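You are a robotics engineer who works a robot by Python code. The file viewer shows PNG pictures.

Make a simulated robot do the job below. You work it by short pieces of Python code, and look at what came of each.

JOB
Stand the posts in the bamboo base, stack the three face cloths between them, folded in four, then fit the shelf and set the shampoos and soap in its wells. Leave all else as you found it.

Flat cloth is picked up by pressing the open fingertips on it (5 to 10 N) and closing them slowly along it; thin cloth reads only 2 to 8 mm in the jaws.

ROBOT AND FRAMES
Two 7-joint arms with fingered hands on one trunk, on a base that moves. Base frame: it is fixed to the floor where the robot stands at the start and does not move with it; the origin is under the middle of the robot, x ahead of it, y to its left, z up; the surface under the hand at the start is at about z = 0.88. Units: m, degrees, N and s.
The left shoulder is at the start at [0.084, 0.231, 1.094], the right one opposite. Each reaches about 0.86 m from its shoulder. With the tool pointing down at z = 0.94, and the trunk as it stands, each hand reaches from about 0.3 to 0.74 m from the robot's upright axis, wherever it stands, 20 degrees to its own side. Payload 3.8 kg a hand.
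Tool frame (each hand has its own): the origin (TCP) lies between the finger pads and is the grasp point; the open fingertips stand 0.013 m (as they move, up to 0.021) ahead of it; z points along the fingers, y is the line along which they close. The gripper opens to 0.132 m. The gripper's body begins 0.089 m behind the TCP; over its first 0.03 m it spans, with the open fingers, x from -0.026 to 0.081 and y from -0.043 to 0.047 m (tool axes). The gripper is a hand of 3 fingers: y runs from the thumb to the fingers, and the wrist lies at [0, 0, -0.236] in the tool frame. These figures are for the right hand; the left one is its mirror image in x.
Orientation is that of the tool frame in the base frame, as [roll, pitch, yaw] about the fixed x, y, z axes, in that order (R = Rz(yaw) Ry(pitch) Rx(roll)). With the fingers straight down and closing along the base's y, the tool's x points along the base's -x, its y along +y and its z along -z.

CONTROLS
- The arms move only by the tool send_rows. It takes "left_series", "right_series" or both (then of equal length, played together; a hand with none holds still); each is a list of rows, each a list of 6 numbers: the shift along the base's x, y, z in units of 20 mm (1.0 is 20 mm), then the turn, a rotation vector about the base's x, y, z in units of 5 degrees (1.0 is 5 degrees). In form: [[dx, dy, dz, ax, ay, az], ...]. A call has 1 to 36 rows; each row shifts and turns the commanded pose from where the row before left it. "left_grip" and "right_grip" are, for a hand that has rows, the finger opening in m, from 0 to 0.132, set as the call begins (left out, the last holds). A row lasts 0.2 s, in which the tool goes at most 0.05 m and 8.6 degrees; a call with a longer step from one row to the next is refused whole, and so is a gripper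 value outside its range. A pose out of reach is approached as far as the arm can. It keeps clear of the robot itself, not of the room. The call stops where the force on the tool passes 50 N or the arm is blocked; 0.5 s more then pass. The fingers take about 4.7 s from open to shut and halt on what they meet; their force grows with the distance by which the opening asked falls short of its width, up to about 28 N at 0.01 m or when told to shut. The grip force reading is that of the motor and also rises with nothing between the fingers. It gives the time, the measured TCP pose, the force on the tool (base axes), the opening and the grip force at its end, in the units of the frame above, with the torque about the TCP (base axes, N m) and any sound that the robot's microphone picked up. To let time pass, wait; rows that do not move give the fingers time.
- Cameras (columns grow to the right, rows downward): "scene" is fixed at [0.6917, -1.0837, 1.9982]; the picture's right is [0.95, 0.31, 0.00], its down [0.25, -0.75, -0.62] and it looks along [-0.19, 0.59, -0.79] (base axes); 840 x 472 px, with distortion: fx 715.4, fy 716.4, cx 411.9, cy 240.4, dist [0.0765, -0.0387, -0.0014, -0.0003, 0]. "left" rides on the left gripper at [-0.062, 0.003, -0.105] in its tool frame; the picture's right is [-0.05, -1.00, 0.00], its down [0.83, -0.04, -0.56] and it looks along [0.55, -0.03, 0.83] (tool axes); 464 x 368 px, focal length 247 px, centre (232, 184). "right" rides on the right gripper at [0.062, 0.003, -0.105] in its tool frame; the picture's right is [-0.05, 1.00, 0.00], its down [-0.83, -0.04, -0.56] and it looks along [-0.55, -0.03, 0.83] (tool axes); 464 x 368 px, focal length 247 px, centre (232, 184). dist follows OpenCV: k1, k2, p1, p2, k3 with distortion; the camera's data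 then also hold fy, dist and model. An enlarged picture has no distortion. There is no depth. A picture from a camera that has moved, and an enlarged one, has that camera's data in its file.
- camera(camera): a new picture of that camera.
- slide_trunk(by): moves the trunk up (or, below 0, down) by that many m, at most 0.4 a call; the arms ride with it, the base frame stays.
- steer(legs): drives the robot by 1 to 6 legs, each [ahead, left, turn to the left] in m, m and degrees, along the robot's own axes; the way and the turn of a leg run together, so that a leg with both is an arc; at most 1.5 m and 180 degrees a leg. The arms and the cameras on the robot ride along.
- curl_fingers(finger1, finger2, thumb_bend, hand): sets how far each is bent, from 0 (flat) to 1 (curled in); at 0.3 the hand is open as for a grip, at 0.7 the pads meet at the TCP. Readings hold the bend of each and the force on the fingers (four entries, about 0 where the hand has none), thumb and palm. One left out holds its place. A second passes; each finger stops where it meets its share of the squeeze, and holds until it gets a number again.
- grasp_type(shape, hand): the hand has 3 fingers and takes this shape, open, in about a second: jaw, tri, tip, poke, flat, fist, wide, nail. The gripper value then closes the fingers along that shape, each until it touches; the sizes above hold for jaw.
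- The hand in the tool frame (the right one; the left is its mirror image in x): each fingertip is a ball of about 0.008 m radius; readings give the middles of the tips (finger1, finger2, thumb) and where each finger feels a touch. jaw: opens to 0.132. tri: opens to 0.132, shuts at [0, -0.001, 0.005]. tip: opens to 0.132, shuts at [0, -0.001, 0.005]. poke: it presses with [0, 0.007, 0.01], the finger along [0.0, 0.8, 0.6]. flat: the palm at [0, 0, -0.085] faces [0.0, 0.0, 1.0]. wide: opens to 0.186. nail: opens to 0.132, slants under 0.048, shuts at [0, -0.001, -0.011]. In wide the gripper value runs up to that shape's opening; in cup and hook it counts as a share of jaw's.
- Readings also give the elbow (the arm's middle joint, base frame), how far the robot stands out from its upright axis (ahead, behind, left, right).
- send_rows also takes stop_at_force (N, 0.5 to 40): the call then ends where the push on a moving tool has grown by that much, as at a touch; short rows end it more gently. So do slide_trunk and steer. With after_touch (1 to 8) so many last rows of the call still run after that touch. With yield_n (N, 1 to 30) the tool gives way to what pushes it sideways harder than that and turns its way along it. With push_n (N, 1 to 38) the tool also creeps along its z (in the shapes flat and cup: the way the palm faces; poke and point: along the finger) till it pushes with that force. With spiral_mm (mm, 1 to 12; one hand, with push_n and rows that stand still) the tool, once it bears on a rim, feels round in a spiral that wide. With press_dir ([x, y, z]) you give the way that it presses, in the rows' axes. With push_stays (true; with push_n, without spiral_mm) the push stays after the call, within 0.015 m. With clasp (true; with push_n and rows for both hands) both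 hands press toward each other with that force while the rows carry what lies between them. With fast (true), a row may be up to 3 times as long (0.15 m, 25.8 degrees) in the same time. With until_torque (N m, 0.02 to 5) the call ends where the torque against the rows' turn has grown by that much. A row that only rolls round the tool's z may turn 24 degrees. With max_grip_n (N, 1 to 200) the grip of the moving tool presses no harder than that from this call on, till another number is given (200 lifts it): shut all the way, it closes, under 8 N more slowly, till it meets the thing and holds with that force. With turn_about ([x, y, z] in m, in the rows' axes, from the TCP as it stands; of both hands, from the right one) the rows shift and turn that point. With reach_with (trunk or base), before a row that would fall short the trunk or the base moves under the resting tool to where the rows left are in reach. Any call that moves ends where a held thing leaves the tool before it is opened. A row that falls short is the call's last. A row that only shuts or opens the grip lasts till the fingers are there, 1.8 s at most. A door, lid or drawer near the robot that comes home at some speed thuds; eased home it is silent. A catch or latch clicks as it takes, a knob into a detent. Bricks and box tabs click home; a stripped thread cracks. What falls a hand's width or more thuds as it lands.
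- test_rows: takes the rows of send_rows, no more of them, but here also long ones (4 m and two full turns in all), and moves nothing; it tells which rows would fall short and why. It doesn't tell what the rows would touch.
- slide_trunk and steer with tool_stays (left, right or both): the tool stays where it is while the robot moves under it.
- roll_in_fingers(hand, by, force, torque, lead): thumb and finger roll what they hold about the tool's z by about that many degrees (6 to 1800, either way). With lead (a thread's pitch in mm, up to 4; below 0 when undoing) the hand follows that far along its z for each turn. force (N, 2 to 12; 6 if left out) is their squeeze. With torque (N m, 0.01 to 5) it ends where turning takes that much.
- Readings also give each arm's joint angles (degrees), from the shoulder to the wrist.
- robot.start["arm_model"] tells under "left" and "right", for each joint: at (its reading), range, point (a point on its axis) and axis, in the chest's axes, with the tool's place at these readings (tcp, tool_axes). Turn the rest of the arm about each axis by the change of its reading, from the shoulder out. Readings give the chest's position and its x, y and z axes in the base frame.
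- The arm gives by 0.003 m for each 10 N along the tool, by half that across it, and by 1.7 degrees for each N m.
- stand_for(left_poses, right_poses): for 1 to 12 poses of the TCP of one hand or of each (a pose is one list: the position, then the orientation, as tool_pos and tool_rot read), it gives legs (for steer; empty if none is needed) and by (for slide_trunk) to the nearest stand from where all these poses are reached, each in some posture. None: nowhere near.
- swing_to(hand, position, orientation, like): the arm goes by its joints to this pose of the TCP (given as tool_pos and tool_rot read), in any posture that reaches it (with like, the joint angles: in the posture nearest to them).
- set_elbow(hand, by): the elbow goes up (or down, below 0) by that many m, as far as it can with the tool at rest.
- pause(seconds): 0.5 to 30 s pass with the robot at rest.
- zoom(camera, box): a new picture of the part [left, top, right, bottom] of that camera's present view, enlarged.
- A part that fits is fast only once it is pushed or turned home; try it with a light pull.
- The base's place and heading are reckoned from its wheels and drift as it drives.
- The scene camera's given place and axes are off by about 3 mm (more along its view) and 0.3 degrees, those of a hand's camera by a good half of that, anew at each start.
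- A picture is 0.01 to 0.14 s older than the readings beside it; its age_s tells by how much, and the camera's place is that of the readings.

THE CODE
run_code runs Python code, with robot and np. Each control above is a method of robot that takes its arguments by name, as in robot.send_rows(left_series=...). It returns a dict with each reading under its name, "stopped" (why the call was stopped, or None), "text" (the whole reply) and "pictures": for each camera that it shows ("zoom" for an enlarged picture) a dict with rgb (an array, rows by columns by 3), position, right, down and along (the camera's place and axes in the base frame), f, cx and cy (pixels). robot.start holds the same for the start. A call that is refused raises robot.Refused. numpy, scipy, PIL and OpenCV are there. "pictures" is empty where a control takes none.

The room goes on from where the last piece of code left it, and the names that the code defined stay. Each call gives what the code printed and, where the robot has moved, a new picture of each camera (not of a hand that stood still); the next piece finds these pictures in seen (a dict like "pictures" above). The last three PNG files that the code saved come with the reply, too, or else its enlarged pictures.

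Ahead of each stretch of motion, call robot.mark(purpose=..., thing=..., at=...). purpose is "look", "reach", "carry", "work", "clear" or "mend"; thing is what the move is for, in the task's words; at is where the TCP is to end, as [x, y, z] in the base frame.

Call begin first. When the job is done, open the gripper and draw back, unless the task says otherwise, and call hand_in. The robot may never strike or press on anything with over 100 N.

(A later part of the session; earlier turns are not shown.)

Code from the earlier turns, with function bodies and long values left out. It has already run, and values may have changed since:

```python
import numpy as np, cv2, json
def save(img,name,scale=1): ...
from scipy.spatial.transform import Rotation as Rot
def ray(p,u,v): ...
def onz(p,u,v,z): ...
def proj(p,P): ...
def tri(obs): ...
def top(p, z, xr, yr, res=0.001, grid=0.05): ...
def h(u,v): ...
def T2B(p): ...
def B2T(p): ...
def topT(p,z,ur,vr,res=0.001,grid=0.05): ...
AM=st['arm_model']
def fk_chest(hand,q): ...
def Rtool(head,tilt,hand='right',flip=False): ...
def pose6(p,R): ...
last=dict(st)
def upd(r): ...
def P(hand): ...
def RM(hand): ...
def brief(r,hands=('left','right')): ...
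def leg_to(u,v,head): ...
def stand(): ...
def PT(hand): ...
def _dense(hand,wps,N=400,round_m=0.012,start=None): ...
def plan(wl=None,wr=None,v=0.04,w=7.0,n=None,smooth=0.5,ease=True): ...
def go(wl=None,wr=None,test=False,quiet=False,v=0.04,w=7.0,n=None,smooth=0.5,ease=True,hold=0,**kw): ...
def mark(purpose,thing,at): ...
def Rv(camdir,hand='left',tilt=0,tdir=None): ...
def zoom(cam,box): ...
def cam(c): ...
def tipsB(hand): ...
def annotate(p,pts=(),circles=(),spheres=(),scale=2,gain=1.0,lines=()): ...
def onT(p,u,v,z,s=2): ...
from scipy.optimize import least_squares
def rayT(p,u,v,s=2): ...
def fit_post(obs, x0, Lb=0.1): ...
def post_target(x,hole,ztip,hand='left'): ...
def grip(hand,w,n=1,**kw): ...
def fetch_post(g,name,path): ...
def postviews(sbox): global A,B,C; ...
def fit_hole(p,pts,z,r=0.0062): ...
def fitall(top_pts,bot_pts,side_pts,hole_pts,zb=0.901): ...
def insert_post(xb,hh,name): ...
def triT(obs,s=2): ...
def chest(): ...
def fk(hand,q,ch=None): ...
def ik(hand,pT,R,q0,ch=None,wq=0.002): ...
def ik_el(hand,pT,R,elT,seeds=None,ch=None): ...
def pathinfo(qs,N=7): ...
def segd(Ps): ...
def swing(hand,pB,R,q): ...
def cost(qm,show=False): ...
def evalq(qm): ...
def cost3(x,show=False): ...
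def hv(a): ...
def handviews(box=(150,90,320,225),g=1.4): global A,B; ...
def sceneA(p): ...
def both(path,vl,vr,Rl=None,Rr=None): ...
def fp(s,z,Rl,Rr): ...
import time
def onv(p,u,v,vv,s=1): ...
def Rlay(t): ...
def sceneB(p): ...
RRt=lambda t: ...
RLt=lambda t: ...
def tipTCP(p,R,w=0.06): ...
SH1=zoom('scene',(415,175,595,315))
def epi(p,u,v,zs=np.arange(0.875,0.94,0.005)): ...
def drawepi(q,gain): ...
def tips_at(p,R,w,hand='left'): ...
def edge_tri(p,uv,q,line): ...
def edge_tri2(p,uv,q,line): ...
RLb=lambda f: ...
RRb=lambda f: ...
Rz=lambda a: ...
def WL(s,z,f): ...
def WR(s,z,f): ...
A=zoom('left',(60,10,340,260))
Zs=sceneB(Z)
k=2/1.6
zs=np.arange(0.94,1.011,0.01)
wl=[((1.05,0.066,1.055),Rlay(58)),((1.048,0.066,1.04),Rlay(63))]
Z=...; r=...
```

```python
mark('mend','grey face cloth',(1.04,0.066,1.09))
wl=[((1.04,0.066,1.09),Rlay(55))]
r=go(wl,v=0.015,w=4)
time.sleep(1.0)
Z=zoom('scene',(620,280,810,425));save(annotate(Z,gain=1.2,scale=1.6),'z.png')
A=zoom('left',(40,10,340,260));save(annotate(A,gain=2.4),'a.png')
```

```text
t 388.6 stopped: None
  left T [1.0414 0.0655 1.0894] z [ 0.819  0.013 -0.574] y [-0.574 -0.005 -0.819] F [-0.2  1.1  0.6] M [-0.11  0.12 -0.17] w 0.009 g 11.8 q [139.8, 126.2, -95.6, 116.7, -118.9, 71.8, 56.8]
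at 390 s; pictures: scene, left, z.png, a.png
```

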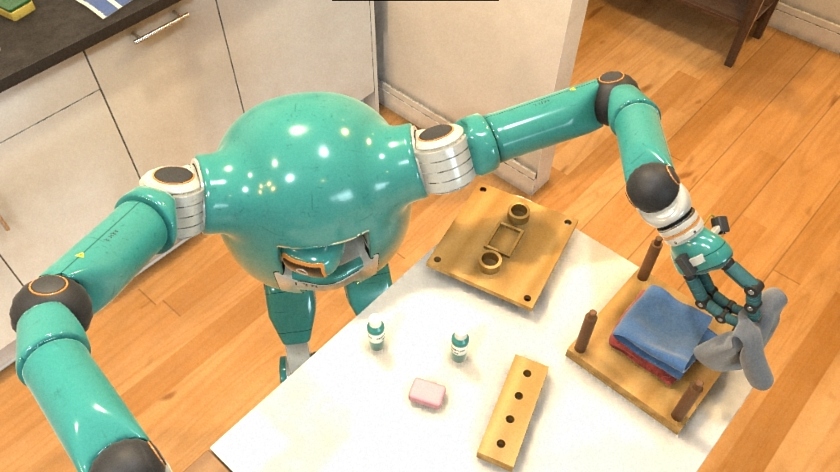

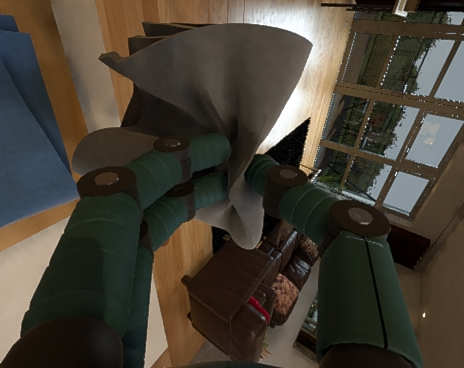

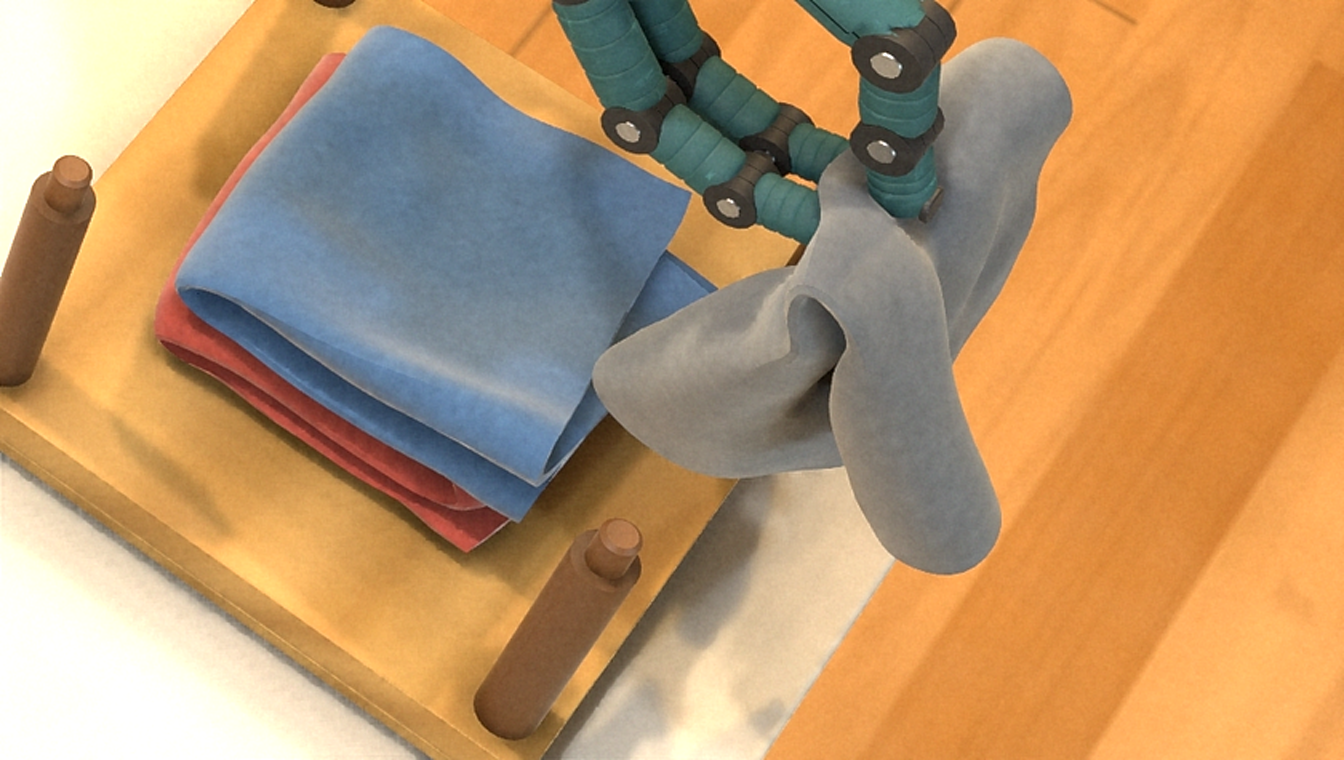

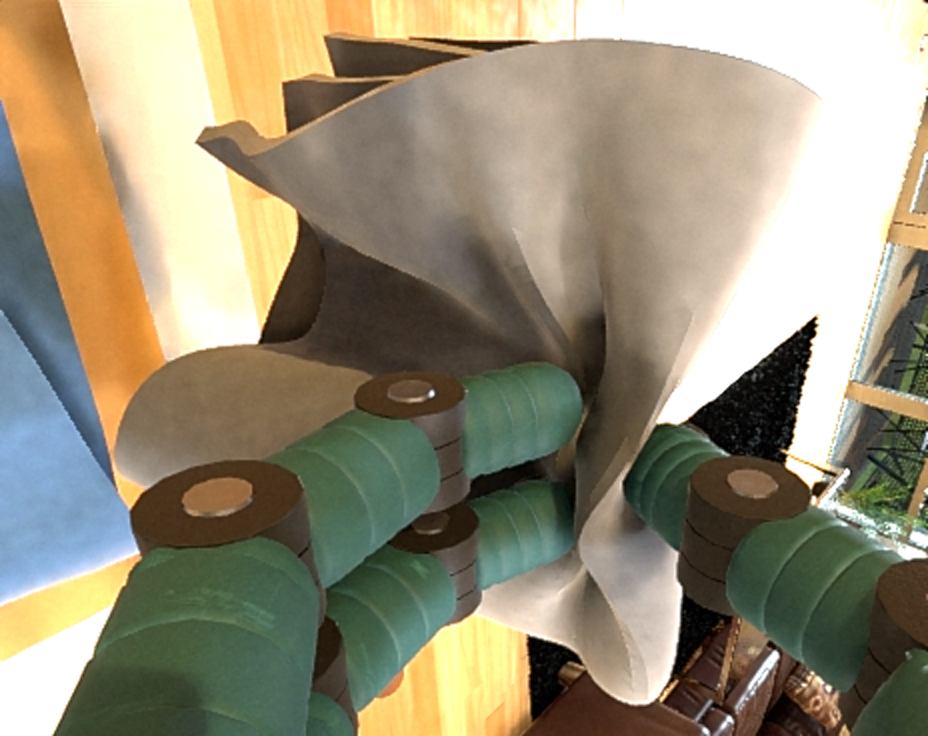

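```python
Zs=sceneB(Z)
print('tip',triT([(A,116,455),(Zs,597*k,378*k)]))
print('tube low',triT([(A,200,352),(Zs,720*k,475*k)]))
print('blue top corner L', [onT(Zs,691,192,z,1.6) for z in (0.94,0.95,0.96)])
print('open corner',[onT(A,198,140,z) for z in (0.97,0.98,0.99,1.0)])
```

```text
tip (array([1.0139, 0.0392, 0.9773]), [0.5, 0.5])
tube low (array([1.0543, 0.0488, 0.9539]), [3.2, 3.2])
blue top corner L [array([0.9999, 0.149 , 0.94  ]), array([1.0005, 0.1411, 0.95  ]), array([1.0012, 0.1331, 0.96  ])]
open corner [array([1.0539, 0.1013, 0.97  ]), array([1.0482, 0.1027, 0.98  ]), array([1.0425, 0.104 , 0.99  ]), array([1.0368, 0.1053, 1.    ])]
at 390 s; pictures: none, as the robot has not moved
```

```python
mark('carry','grey face cloth',(0.912,0.066,0.978))
wl=[((1.04,0.066,1.06),Rlay(55)),((1.02,0.066,1.053),Rlay(55)),((0.987,0.066,1.048),Rlay(53)),((0.957,0.066,1.03),Rlay(50))]
r=go(wl,test=True,v=0.012,w=4)
if 'every row' in r['text']:
    r=go(wl,v=0.012,w=4)
    Z=zoom('scene',(590,265,790,415));save(annotate(Z,gain=1.2,scale=1.6),'z.png')
```

```text
12 rows; every row is in reach
left fingertips at the last pose, as now bent (base frame): [[0.902, -0.319, 1.02], [0.893, -0.342, 1.021], [0.911, -0.336, 1.039]]
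t 393.0 stopped: None
  left T [0.9565 0.0671 1.03  ] z [ 0.768  0.016 -0.64 ] y [-0.64  -0.013 -0.768] F [0.  0.9 0.5] M [-0.09  0.1  -0.12] w 0.009 g 12.7 q [138.9, 136.8, -97.4, 134.6, -119.0, 76.5, 63.6]
at 393 s; pictures: scene, left, z.png
```

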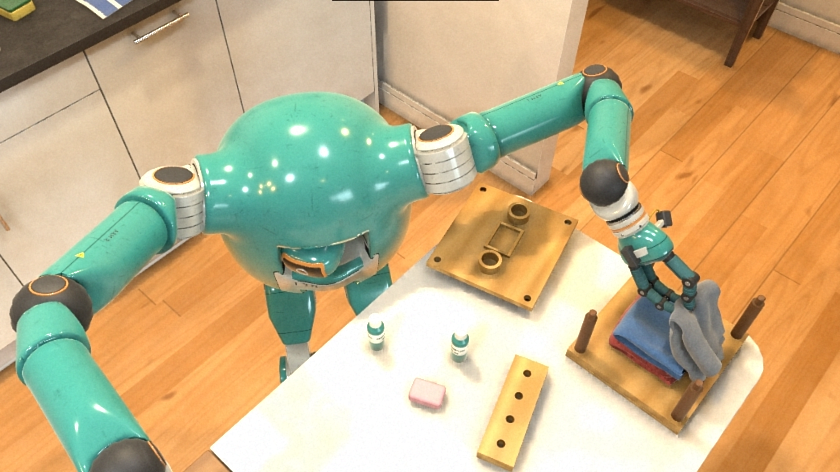

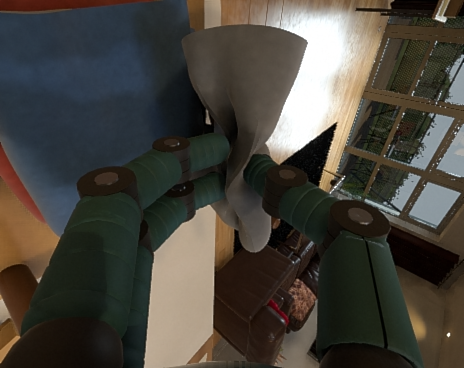

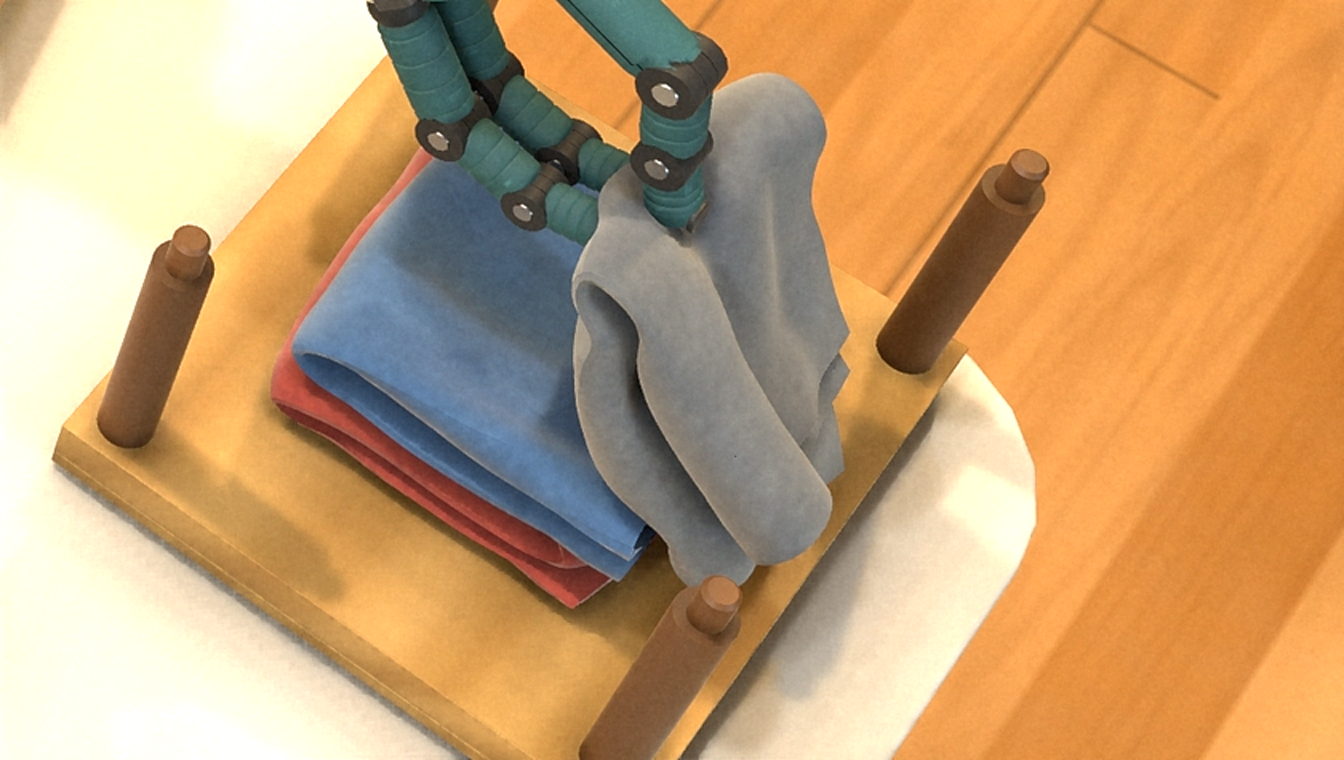

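```python
wl=[((0.933,0.066,1.017),Rlay(48)),((0.914,0.066,0.998),Rlay(44)),((0.908,0.066,0.979),Rlay(42))]
r=go(wl,test=True,v=0.012,w=4)
if 'every row' in r['text']:
    r=go(wl,v=0.012,w=4)
    Z=zoom('scene',(570,260,770,410));save(annotate(Z,gain=1.2,scale=1.6),'z.png')
```

```text
9 rows; every row is in reach
left fingertips at the last pose, as now bent (base frame): [[0.856, -0.3, 0.97], [0.847, -0.323, 0.971], [0.867, -0.318, 0.985]]
t 395.6 stopped: None
  left T [0.908  0.0652 0.9786] z [ 0.665  0.011 -0.747] y [-0.746 -0.018 -0.665] F [-0.2  0.9  0.6] M [-0.11  0.02 -0.1 ] w 0.009 g 11.7 q [137.1, 140.5, -100.0, 140.8, -114.7, 78.3, 65.6]
at 396 s; pictures: scene, left, z.png
```

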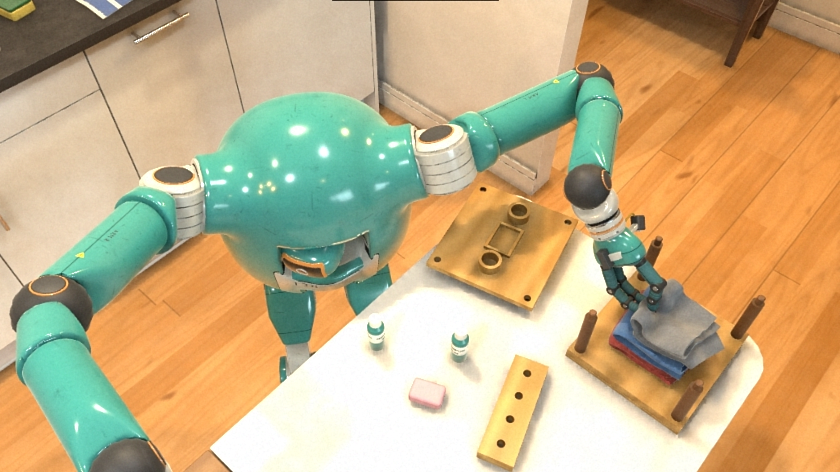

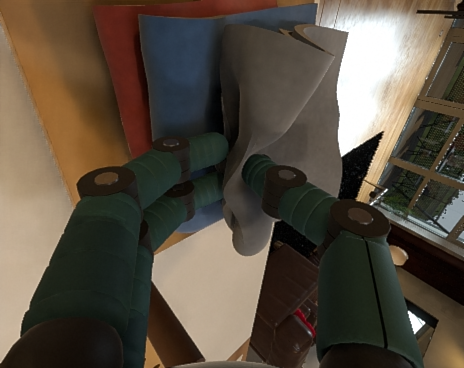

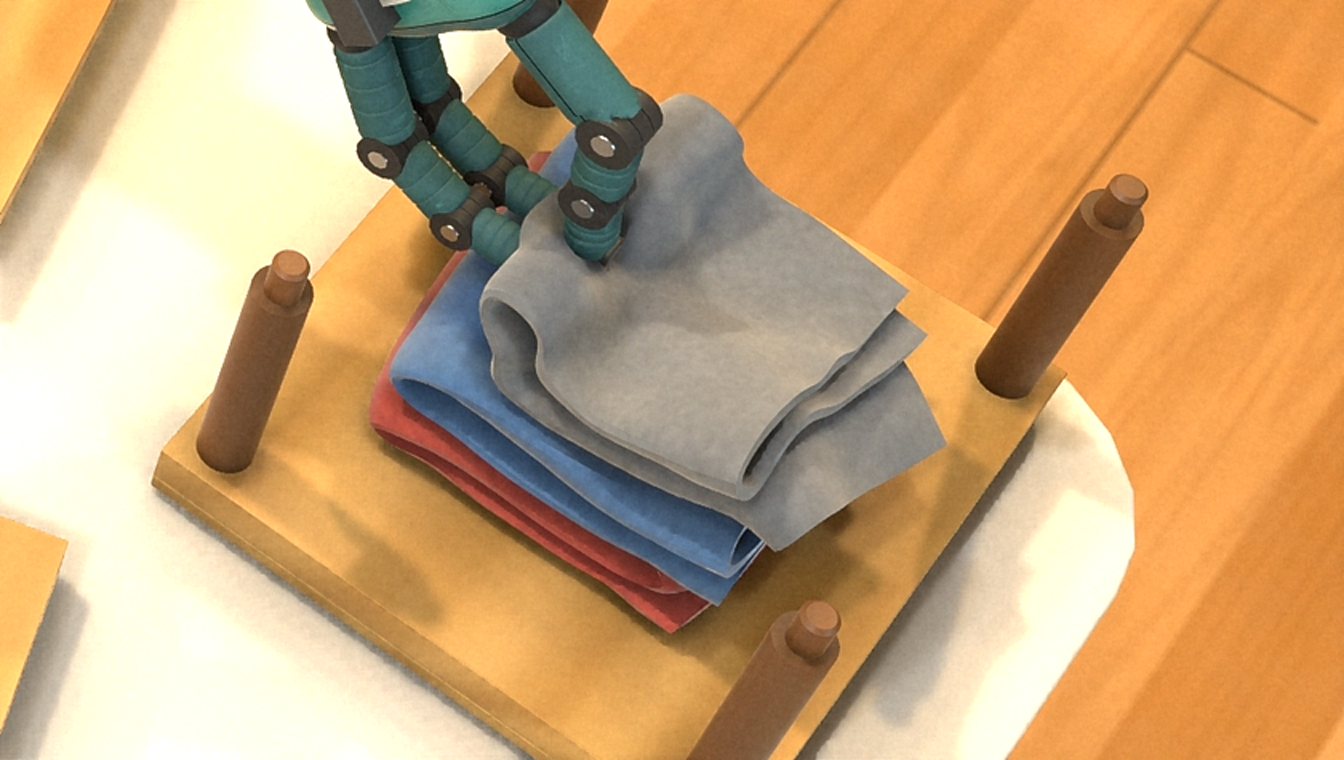

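```python
Z=zoom('scene',(665,295,745,385));save(annotate(Z,gain=1.3,scale=1.6),'z.png')
A=zoom('left',(210,0,360,120));save(annotate(A,gain=2.4),'a.png')
```

```text
at 396 s; pictures: z.png, a.png
```

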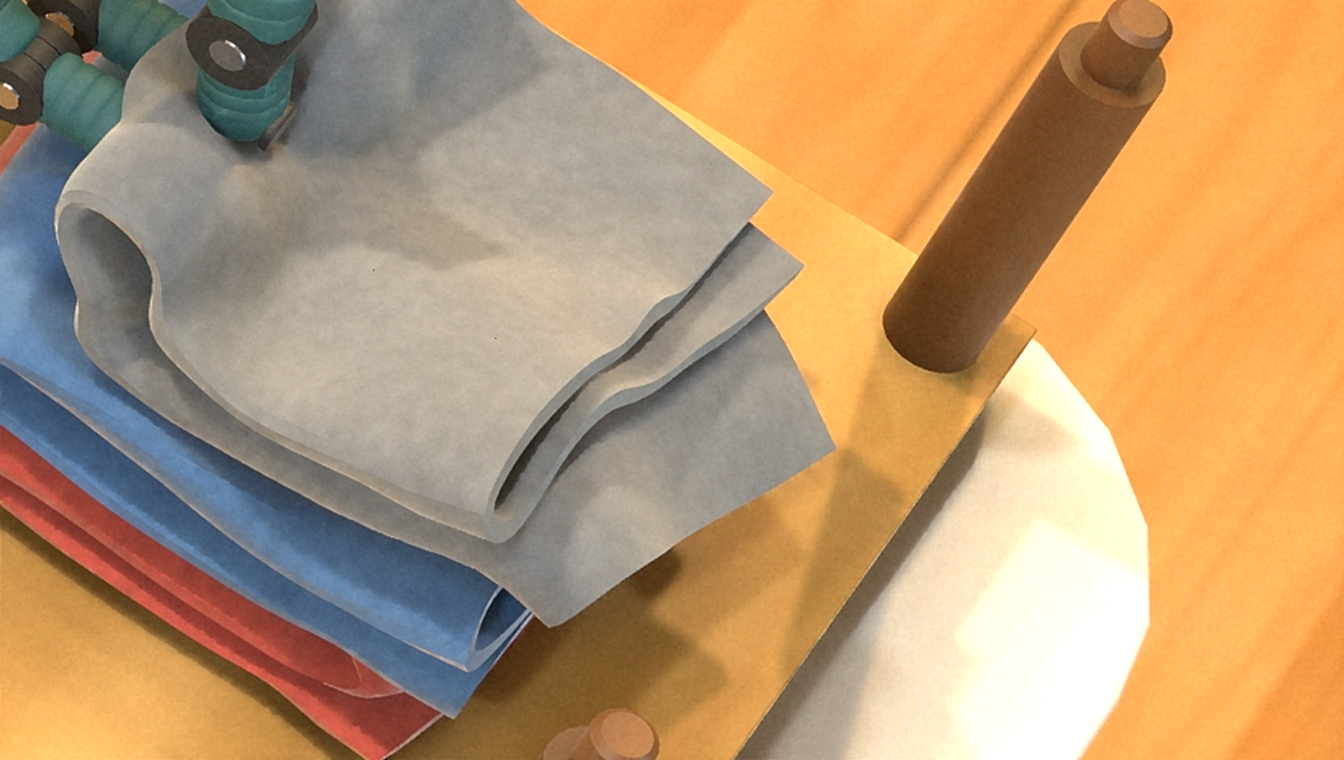

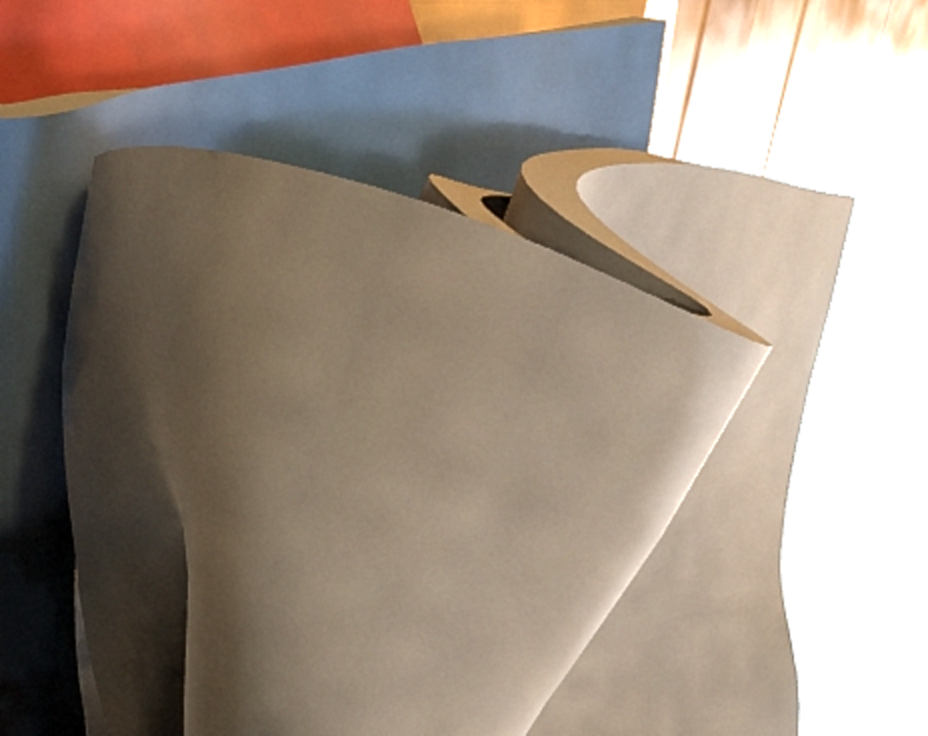

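```python
mark('clear','grey face cloth',(0.85,0.066,1.10))
r=go([((0.900,0.066,0.987),Rlay(40))],n=6,ease=False,left_grip=0.038)
wl=[((0.868,0.066,0.997),Rlay(31)),((0.855,0.066,1.04),Rlay(21)),((0.85,0.066,1.10),Rlay(8))]
r=go(wl,test=True,v=0.018,w=5)
r=go(wl,v=0.018,w=5)
Z=zoom('scene',(570,260,770,410));save(annotate(Z,gain=1.2,scale=1.6),'z.png')
```

```text
t 397.0 stopped: None
  left T [0.8998 0.0654 0.9873] z [ 0.647  0.005 -0.763] y [-0.763 -0.012 -0.647] F [-0.3  0.7  0.5] M [-0.09 -0.01 -0.08] w 0.0383 g 0.1 q [137.5, 140.8, -97.1, 140.7, -110.7, 80.6, 63.7]
10 rows; every row is in reach
left fingertips at the last pose, as now bent (base frame): [[0.783, -0.266, 1.091], [0.774, -0.288, 1.091], [0.829, -0.299, 1.1]]
t 399.4 stopped: None
  left T [0.8499 0.0666 1.1004] z [ 0.13   0.006 -0.991] y [-0.991 -0.015 -0.131] F [ 0.1  0.3 -0.1] M [-0.03 -0.   -0.01] w 0.0383 g 0.2 q [124.0, 122.1, -61.9, 109.3, -69.0, 115.5, 55.8]
at 399 s; pictures: scene, left, z.png
```

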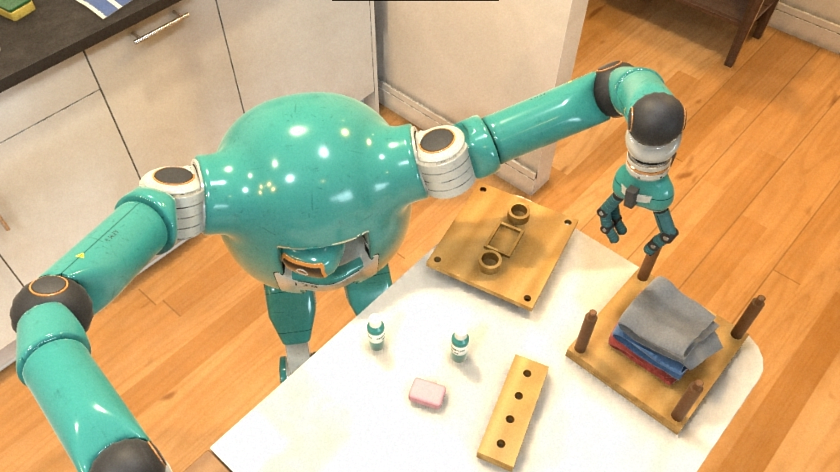

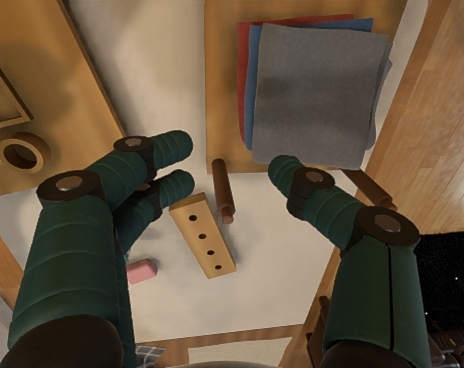

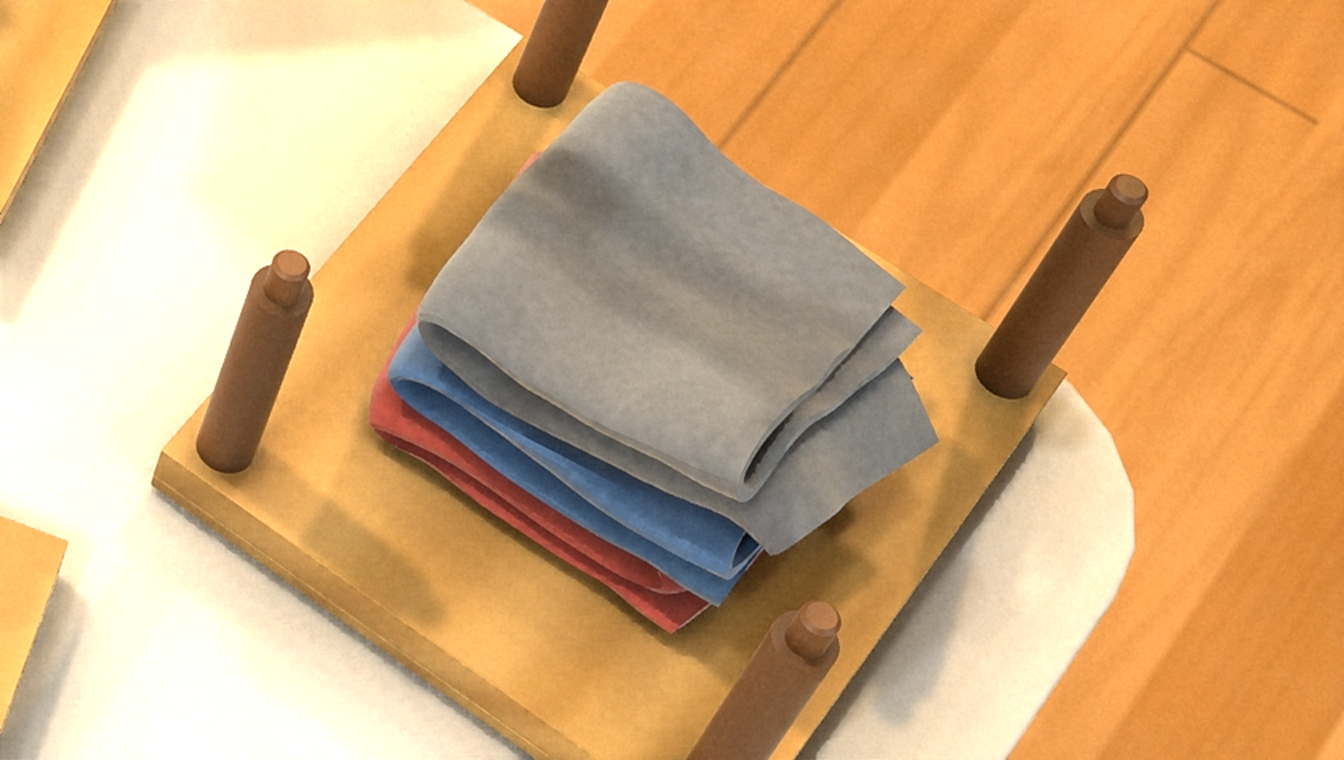

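```python
ST=zoom('left',(220,0,420,185));Zs=sceneB(Z)
SH3=zoom('left',(0,40,150,200));SH3full=seen['left']
save(np.hstack([annotate(ST,gain=2.0),annotate(SH3,gain=2.0)]),'a.png')
```

```text
at 399 s; pictures: a.png
```

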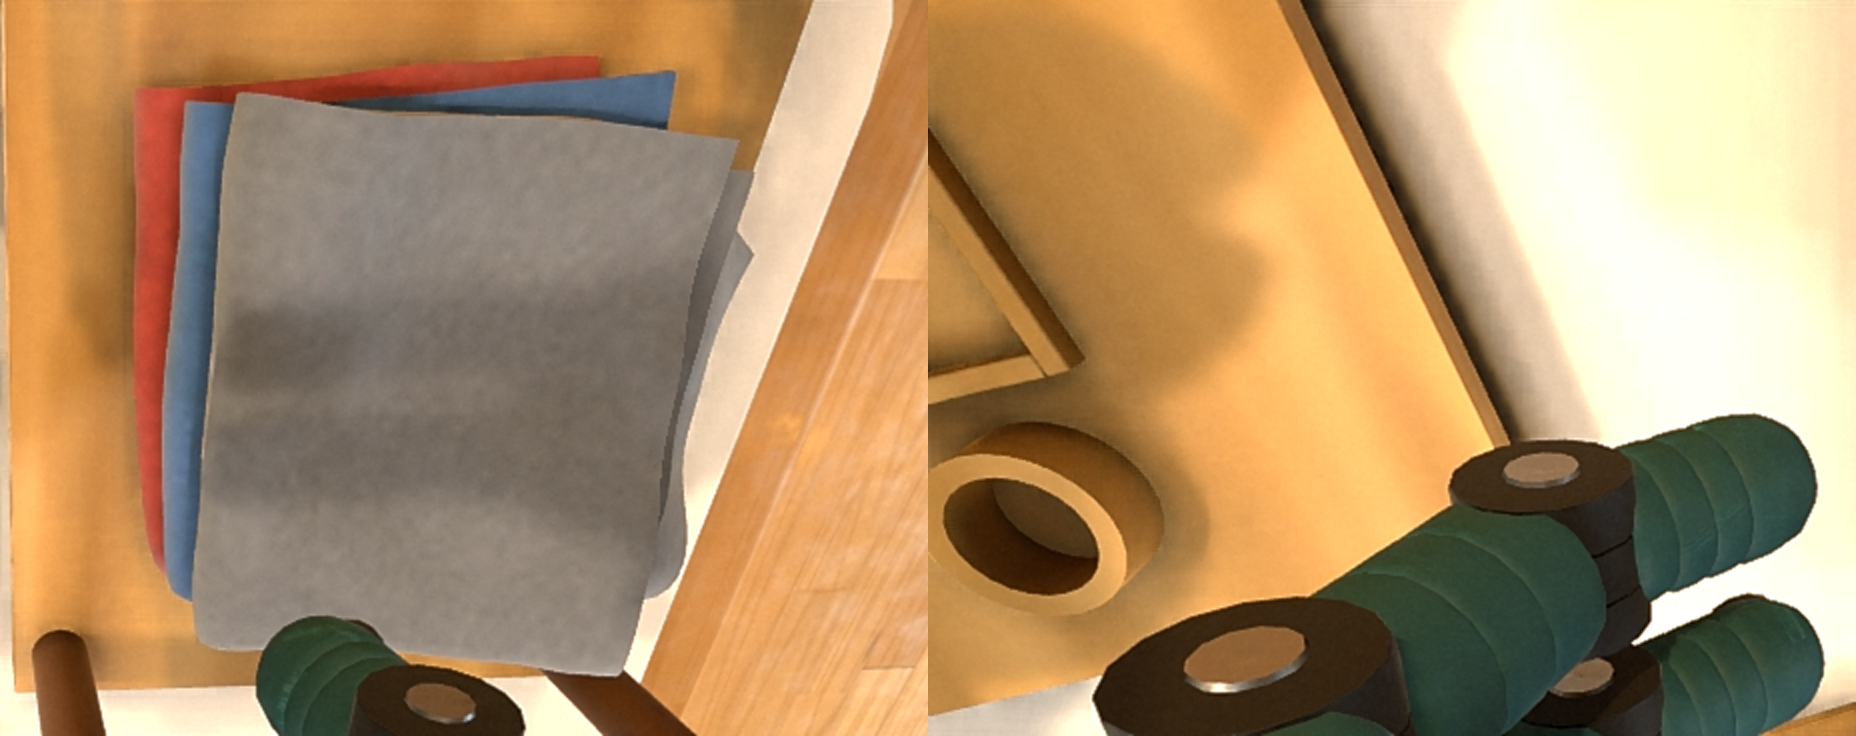

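```python
k=2/1.6
print('top far-left',triT([(ST,738,142),(Zs,905*k,289*k)]))
print('2nd',triT([(ST,754,172),(Zs,921*k,331*k)]))
print('3rd',triT([(ST,753,255),(Zs,938*k,440*k)]))
print('top far-right',triT([(ST,620,672),(Zs,742*k,488*k)]))
print('near-left',triT([(ST,238,96),(Zs,622*k,85*k)]))
print('near-right',triT([(ST,200,642),(Zs,422*k,320*k)]))
S1=sceneB(SH1)
print('ring R top',triT([(SH3,1021-928,536),(S1,591*k,455*k)]))
print('well corner',triT([(SH3,1062-928,372),(S1,699*k,440*k)]))
for nm,q in [('NL',(555,77)),('FL',(1013,257)),('FR',(794,667)),('NR',(307,457))]: print(nm,onT(S1,*q,0.91,1.6))
for nm,q in [('ringL',(750,190)),('ringR',(591,455))]: print(nm,onT(S1,*q,0.93,1.6))
```

```text
top far-left (array([1.0056, 0.1264, 0.9695]), [1.7, 1.7])
2nd (array([1.0171, 0.1207, 0.9628]), [1.6, 1.6])
3rd (array([1.0404, 0.1014, 0.9433]), [1.5, 1.5])
top far-right (array([1.0053, 0.0054, 0.997 ]), [0.9, 0.9])
near-left (array([0.8917, 0.1286, 0.977 ]), [5.0, 5.0])
near-right (array([0.895 , 0.0042, 0.9771]), [1.3, 1.3])
ring R top (array([ 0.6421, -0.011 ,  0.937 ]), [2.2, 2.2])
well corner (array([0.6605, 0.0259, 0.9277]), [0.9, 0.9])
NL [0.5078 0.1377 0.91  ]
FL [0.6863 0.1814 0.91  ]
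FR [ 0.7347 -0.016   0.91  ]
NR [ 0.5563 -0.0601  0.91  ]
ringL [0.6048 0.1272 0.93  ]
ringR [ 0.637  -0.0053  0.93  ]
at 399 s; pictures: none, as the robot has not moved
```

```python
print(stand(),last['chest position'],last['chest axes'],last['robot x, y, heading'])
Rp=Rv(13.9);Rq=Rv(1.5)
ps=[pose6((0.617,0.08,0.92),Rp),pose6((0.617,0.08,1.0),Rp),pose6((0.952,0.09,1.07),Rq),pose6((0.952,0.09,1.02),Rq)]
try:
    print(robot.stand_for(left_poses=ps)['text'])
    ps2=ps+[pose6((0.59,-0.268,0.945),Rv(0)),pose6((0.71,-0.187,0.945),Rv(0)),pose6((0.953,0.139,1.12),Rv(0)),pose6((0.953,0.0,1.12),Rv(0))]
    print(robot.stand_for(left_poses=ps2)['text'])
except Exception as ex: print(ex)
```

```text
(array([ 0.3007, -0.1417]), np.float64(-34.0)) [0.2361, -0.2887, 1.0747] [[0.469, -0.7601, -0.4499], [0.851, 0.5251, 0.0001], [0.2362, -0.3829, 0.8931]] [0.2162, -0.2525, -58.2]
legs: [[-0.3, 0.375, 0.0]]
by: -0.1
legs: [[-0.3, 0.45, 0.0], [0.0, 0.0, -15.0]]
by: -0.1
at 399 s; pictures: scene
```

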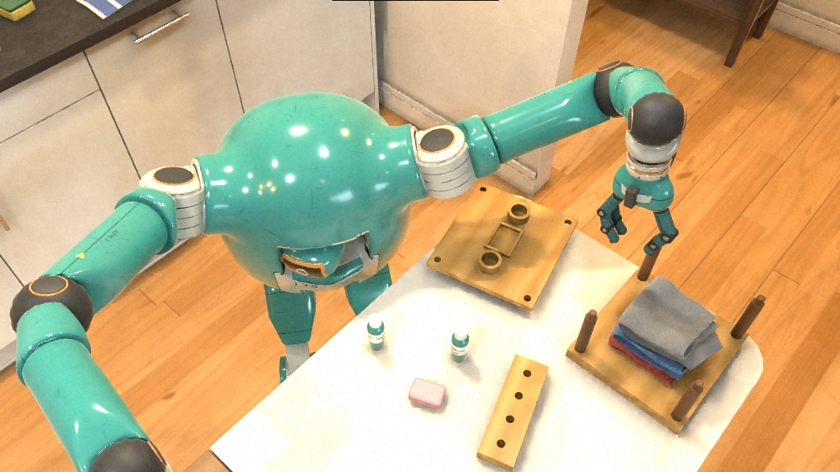

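```python
ps=[pose6(T2B(p),R) for p,R in [((0.617,0.08,0.92),Rp),((0.617,0.08,1.0),Rp),((0.952,0.09,1.07),Rq),((0.952,0.09,1.02),Rq)]]
print(robot.stand_for(left_poses=ps)['text'])
cp0,C0=chest();(su,sv),sh=stand();p0=T2B([su,sv,0])
def chest_at(u,v,hd,dz=0):
    Rr=Rz(hd-sh);return T2B([u,v,dz])+Rr@(cp0-p0),Rr@C0
def ikq(hand,pT,R,ch,q0,wq=0.02):
    lim=np.array(AM[hand]['range'],float);pB=T2B(pT);q0=np.clip(np.array(q0,float),lim[:,0]+3.1,lim[:,1]-3.1)
    def f(q):
        p,Rq_,pts=fk(hand,q,ch)
        return np.r_[(p-pB)*1000,np.degrees(Rot.from_matrix(Rq_@R.T).as_rotvec())*3,(q-q0)[:3]*wq]
    s=least_squares(f,q0,bounds=(lim[:,0]+3,lim[:,1]-3))
    return s.x.round(0),round(float(np.linalg.norm(s.fun[:6])),1),B2T(fk(hand,s.x,ch)[2][3]).round(2)
print([B2T(x).round(3) for x in fk('left',last['left_joint angles'])[2]])
tasks=[('pick',(0.617,0.08,0.92),Rp),('lift',(0.65,0.08,1.06),Rp),('over',(0.952,0.09,1.07),Rq),('sh1',(0.59,-0.268,0.945),Rv(0)),('wellL',(0.953,0.139,1.12),Rv(0)),('wellR',(0.953,0.0,1.12),Rv(0))]
for st in [(0.30,-0.14,-34),(0.30,-0.14,0),(0.30,-0.14,10),(0.20,-0.14,-34),(0.22,-0.20,-34),(0.28,-0.24,-10),(0.30,-0.28,-10)]:
    ch=chest_at(*st);print(st,B2T(fk('left',last['left_joint angles'],ch)[2][1]).round(3))
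    for nm,p,R in tasks: print('   ',nm,*ikq('left',p,R,ch,[125,110,-80,110,-80,95,0]))
```

```text
legs: [[0.075, -0.075, 0.0], [0.0, 0.0, -15.0]]
by: 0.0
[array([ 0.446, -0.033,  1.066]), array([0.503, 0.001, 1.085]), array([0.546, 0.085, 1.107]), array([0.664, 0.266, 1.177]), array([0.726, 0.215, 1.236]), array([0.819, 0.065, 1.335]), array([0.826, 0.066, 1.281])]
(0.3, -0.14, -34) [0.503 0.002 1.085]
    pick [122. 144. -90. 141. -58. 101. -18.] 76.8 [0.56 0.32 1.15]
    lift [120. 144. -48. 140. -39. 112.  -6.] 11.7 [0.54 0.31 1.17]
    over [ 36. 125.  -7.  77. -58.  99. -60.] 0.1 [0.69 0.21 1.24]
    sh1 [135.  57. -79. 134. -67.  81.  49.] 0.0 [ 0.79 -0.05  1.22]
    wellL [ 33. 133. -13.  64. -50. 102. -75.] 0.1 [0.67 0.19 1.27]
    wellR [ 166.   96. -117.   76.  -70.  112.  -46.] 0.0 [0.74 0.17 1.24]
(0.3, -0.14, 0) [0.388 0.091 1.085]
    pick [ 77.  73. -21. 141. -72. 112.  10.] 9.3 [0.58 0.35 1.04]
    lift [138.  90. -72. 126. -53. 102.  -4.] 0.0 [0.54 0.35 1.22]
    over [133.  48. -80.  38. -79. 109. -67.] 0.0 [0.68 0.16 1.21]
    sh1 [142.  23. -80. 106. -67.  80.  22.] 0.0 [0.67 0.02 1.22]
    wellL [ 141.   40. -104.   11.  -65.  112.  -89.] 2.9 [0.68 0.12 1.23]
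    wellR [142.  28. -90.  11. -73. 112. -75.] 5.7 [0.68 0.04 1.23]
(0.3, -0.14, 10) [0.347 0.103 1.085]
    pick [126.  78. -81. 138. -72.  83.  -0.] 0.0 [0.52 0.36 1.19]
    lift [139.  76. -74. 119. -56.  99.  -9.] 0.0 [0.51 0.34 1.23]
    over [137.  25. -84.  11. -79. 106. -82.] 12.8 [0.65 0.1  1.2 ]
    sh1 [145.  14. -79.  98. -66.  79.  13.] 0.0 [0.63 0.03 1.22]
    wellL [141.  30. -84.  11. -81. 107. -88.] 25.4 [0.64 0.12 1.22]
    wellR [144.  19. -85.  11. -75. 105. -75.] 29.4 [0.64 0.05 1.22]
(0.2, -0.14, -34) [0.403 0.002 1.085]
    pick [123. 144. -90. 141. -70.  94. -19.] 15.8 [0.46 0.32 1.14]
    lift [121. 136. -61. 126. -55. 112. -16.] 0.0 [0.49 0.3  1.17]
    over [130.  90. -84.  43. -87. 112. -73.] 0.0 [0.68 0.13 1.19]
    sh1 [129.  67. -81. 124. -70.  86.  28.] 0.0 [0.71 0.01 1.19]
    wellL [ 146.   78. -125.   11.  -68.  112.  -98.] 3.4 [0.68 0.07 1.23]
    wellR [ 145.   76. -107.   31.  -74.  112.  -72.] 0.0 [0.68 0.06 1.24]
(0.22, -0.2, -34) [ 0.423 -0.058  1.085]
    pick [121. 144. -90. 141. -73. 101. -19.] 44.3 [0.48 0.26 1.15]
    lift [113. 144. -60. 123. -56. 112. -28.] 19.7 [0.47 0.25 1.18]
    over [134.  98. -90.  47. -86. 112. -78.] 0.0 [0.68 0.11 1.19]
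    sh1 [129.  77. -79. 137. -68.  85.  31.] 0.0 [0.72 0.   1.2 ]
    wellL [ 150.   84. -133.   11.  -67.  112. -104.] 2.6 [0.69 0.04 1.23]
    wellR [ 152.   87. -112.   43.  -75.  112.  -72.] 0.0 [0.68 0.06 1.24]
(0.28, -0.24, -10) [ 0.407 -0.028  1.085]
    pick [ 61. 144. -43. 141. -55.  61. -42.] 5.4 [0.39 0.21 1.29]
    lift [134. 119. -71. 125. -57. 112. -24.] 0.0 [0.46 0.28 1.17]
    over [130.  71. -80.  42. -84. 111. -77.] 0.0 [0.67 0.12 1.2 ]
    sh1 [136.  51. -79. 130. -68.  81.  27.] 0.0 [0.7  0.01 1.22]
    wellL [ 140.   60. -107.   11.  -72.  112. -101.] 5.4 [0.69 0.06 1.23]
    wellR [141.  59. -93.  35. -74. 112. -74.] 0.0 [0.68 0.05 1.24]
(0.3, -0.28, -10) [ 0.427 -0.068  1.085]
    pick [ 87. 144. -66. 141. -63.  72. -46.] 6.4 [0.37 0.21 1.24]
    lift [125. 128. -64. 125. -57. 112. -33.] 0.0 [0.43 0.24 1.17]
    over [129.  77. -80.  48. -83. 111. -78.] 0.0 [0.67 0.11 1.2 ]
    sh1 [136.  57. -78. 139. -66.  79.  30.] 0.0 [0.71 0.   1.22]
    wellL [ 142.   64. -118.   12.  -64.  112. -105.] 2.2 [0.7  0.04 1.23]
    wellR [141.  68. -93.  45. -74. 112. -72.] 0.0 [0.68 0.06 1.24]
at 399 s; pictures: scene
```

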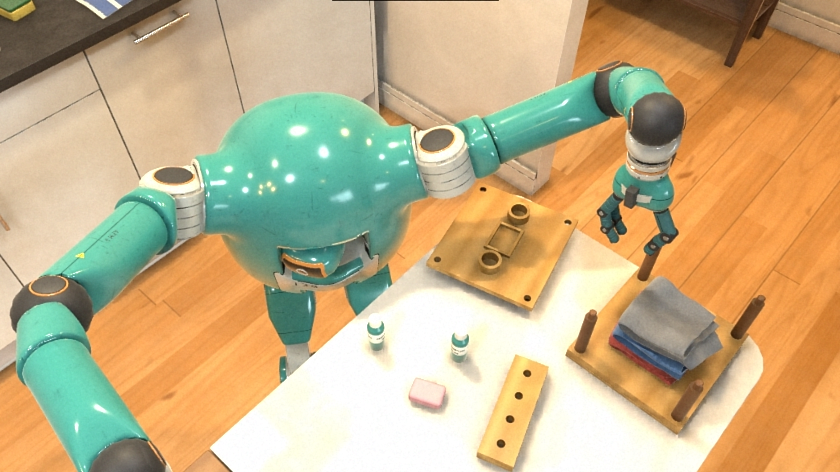

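```python
tasks=[('pick',(0.617,0.08,0.922),Rp),('above',(0.617,0.08,0.98),Rp),('lift',(0.70,0.08,1.075),Rp),('over',(0.952,0.09,1.073),Rq),('seat',(0.952,0.09,1.025),Rq)]
for st in [(0.30,-0.14,2),(0.30,-0.14,4),(0.30,-0.14,6),(0.315,-0.16,4),(0.33,-0.18,8),(0.33,-0.20,6)]:
    ch=chest_at(*st);print(st,B2T(fk('left',last['left_joint angles'],ch)[2][1]).round(3))
    for nm,p,R in tasks: print('   ',nm,*ikq('left',p,R,ch,[125,85,-80,110,-75,95,0],0.05))
```

```text
(0.3, -0.14, 2) [0.38  0.094 1.085]
    pick [ 80.  71. -24. 141. -73. 112.  10.] 4.5 [0.58 0.35 1.04]
    above [131.  91. -75. 140. -61.  90.   0.] 0.0 [0.52 0.36 1.2 ]
    lift [136.  81. -72. 113. -58. 105. -11.] 0.0 [0.56 0.33 1.22]
    over [134.  42. -80.  31. -81. 109. -71.] 0.1 [0.68 0.15 1.21]
    seat [129.  47. -80.  43. -79. 104. -65.] 0.1 [0.68 0.18 1.19]
(0.3, -0.14, 4) [0.372 0.097 1.085]
    pick [ 91.  78. -40. 141. -73. 102.   7.] 1.5 [0.56 0.36 1.09]
    above [131.  88. -75. 138. -61.  90.  -1.] 0.0 [0.52 0.36 1.2 ]
    lift [136.  79. -72. 112. -59. 104. -12.] 0.0 [0.55 0.33 1.22]
    over [135.  35. -80.  20. -83. 110. -77.] 0.2 [0.67 0.12 1.2 ]
    seat [130.  43. -81.  38. -79. 104. -68.] 0.1 [0.67 0.16 1.18]
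(0.3, -0.14, 6) [0.364 0.099 1.085]
    pick [125.  84. -80. 141. -72.  83.   1.] 0.0 [0.52 0.36 1.18]
    above [131.  85. -75. 137. -62.  90.  -1.] 0.0 [0.51 0.36 1.2 ]
    lift [137.  76. -73. 110. -59. 104. -13.] 0.0 [0.55 0.32 1.23]
    over [136.  29. -80.  12. -84. 109. -81.] 3.8 [0.67 0.1  1.2 ]
    seat [131.  37. -81.  31. -80. 104. -71.] 0.1 [0.67 0.15 1.18]
(0.315, -0.16, 4) [0.387 0.077 1.085]
    pick [ 77.  73. -22. 141. -72. 112.   7.] 8.3 [0.56 0.35 1.04]
    above [131.  94. -74. 141. -60.  91.  -3.] 0.0 [0.5  0.36 1.2 ]
    lift [136.  83. -72. 115. -58. 105. -13.] 0.0 [0.55 0.32 1.22]
    over [134.  45. -79.  37. -80. 109. -70.] 0.1 [0.68 0.15 1.21]
    seat [129.  49. -80.  47. -78. 103. -65.] 0.0 [0.68 0.18 1.19]
(0.33, -0.18, 8) [0.385 0.061 1.085]
    pick [ 78.  73. -22. 141. -72. 112.   3.] 7.0 [0.54 0.34 1.04]
    above [131.  93. -75. 141. -60.  91.  -7.] 0.0 [0.49 0.35 1.2 ]
    lift [136.  82. -72. 114. -58. 105. -16.] 0.0 [0.54 0.31 1.22]
    over [135.  42. -80.  35. -80. 109. -72.] 0.1 [0.68 0.14 1.21]
    seat [130.  46. -80.  46. -78. 103. -67.] 0.1 [0.67 0.17 1.19]
(0.33, -0.2, 6) [0.394 0.039 1.085]
    pick [ 68.  78. -12. 141. -71. 112.  -2.] 8.7 [0.52 0.34 1.04]
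    above [119. 100. -62. 141. -60.  94. -11.] 0.7 [0.47 0.34 1.18]
    lift [135.  88. -71. 116. -58. 106. -19.] 0.0 [0.53 0.3  1.21]
    over [133.  48. -79.  40. -80. 109. -72.] 0.1 [0.68 0.14 1.21]
    seat [129.  52. -80.  50. -78. 103. -67.] 0.0 [0.67 0.17 1.19]
at 399 s; pictures: none, as the robot has not moved
```

```python
mark('reach','shelf',(0.617,0.08,0.925))
r=upd(robot.steer(legs=[[0,0,44]],tool_stays='both'));brief(r,['left','right']);print(stand())
r=upd(robot.grasp_type(shape='wide',hand='left'));brief(r,['left']);print(r['left_fingertips'],r['left_bend'])
```

```text
t 406.1 stopped: None
  left T [0.8526 0.0595 1.0998] z [ 0.132  0.003 -0.991] y [-0.991 -0.008 -0.132] F [-0.1  0.3 -0.1] M [-0.04 -0.02  0.  ] w 0.0383 g 0.0 q [131.5, 51.0, -64.0, 72.7, -81.8, 109.1, 45.5]
  right T [ 0.6885 -0.6979  1.0352] z [ 0.037 -0.001 -0.999] y [-0.999  0.016 -0.037] F [-0.2  0.2 -0.6] M [-0.03 -0.05  0.  ] w 0.0554 g 0.1 q [137.1, 131.8, -86.9, 95.0, -80.8, 113.9, 3.2]
(array([ 0.3012, -0.144 ]), np.float64(8.899999999999999))
t 407.1 stopped: None
  left T [0.8527 0.0595 1.1   ] z [ 0.132  0.003 -0.991] y [-0.991 -0.008 -0.132] F [-0.1  0.2  0. ] M [-0.02 -0.02 -0.01] w 0.1563 g 0.1 q [131.5, 50.9, -64.0, 72.7, -81.8, 109.1, 45.5]
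[[-0.0126, 0.1004, -0.0109], [0.0128, 0.1005, -0.0108], [0.0004, -0.0996, -0.0121]] [0.03, 0.04, 0.31]
at 407 s; pictures: scene, right, left
```

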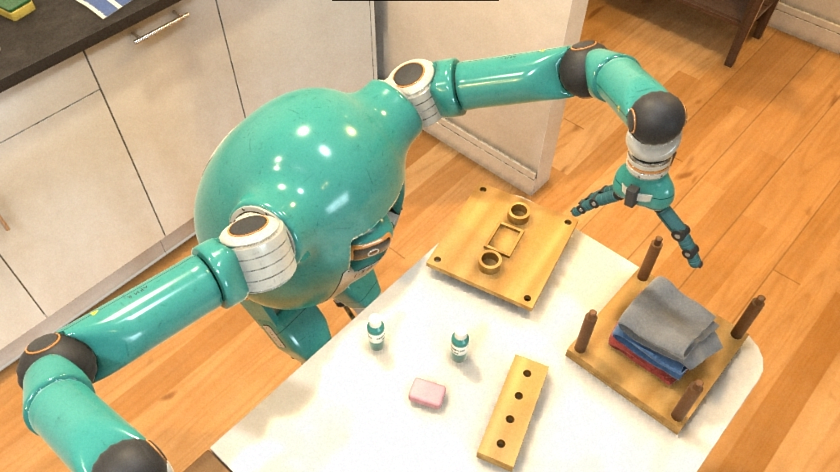

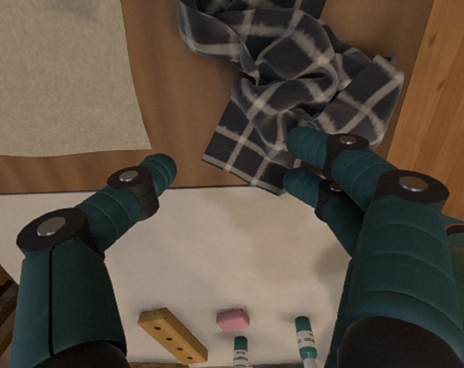

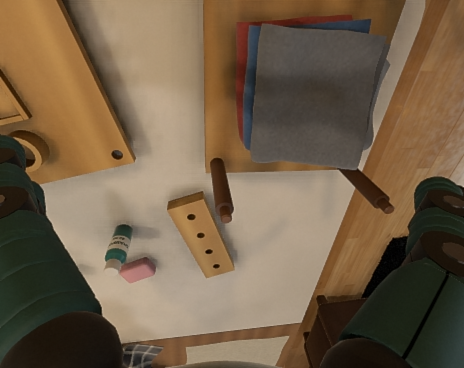

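```python
Lold=SH3full;Lnew=seen['left']
POSTS1=zoom('left',(195,140,410,230))
Rp=Rv(13.2)
wl=[((0.72,0.068,1.07),Rv(45)),((0.628,0.0715,1.0),Rp)]
r=go(wl,test=True,v=0.035,w=7)
if 'every row' in r['text']:
    r=go(wl,v=0.035,w=7,left_grip=0.158,max_grip_n=200);print(r['left_fingertips'],r['left_bend'])
```

```text
14 rows; every row is in reach
left fingertips at the last pose, as now bent (base frame): [[0.633, -0.094, 1.012], [0.61, -0.09, 1.012], [0.583, -0.292, 1.014]]
t 410.5 stopped: None
  left T [0.6277 0.0714 0.9998] z [-0.002  0.001 -1.   ] y [-0.225  0.974  0.002] F [ 0.   0.2 -0.1] M [-0.02 -0.01  0.  ] w 0.1569 g 0.0 q [123.6, 76.0, -62.8, 129.5, -62.2, 97.4, -1.0]
[[-0.0116, 0.0863, -0.0033], [0.0123, 0.0874, -0.0033], [-0.0004, -0.0882, -0.0035]] [0.18, 0.18, 0.09]
at 410 s; pictures: scene, left, 565_zoom.png
```

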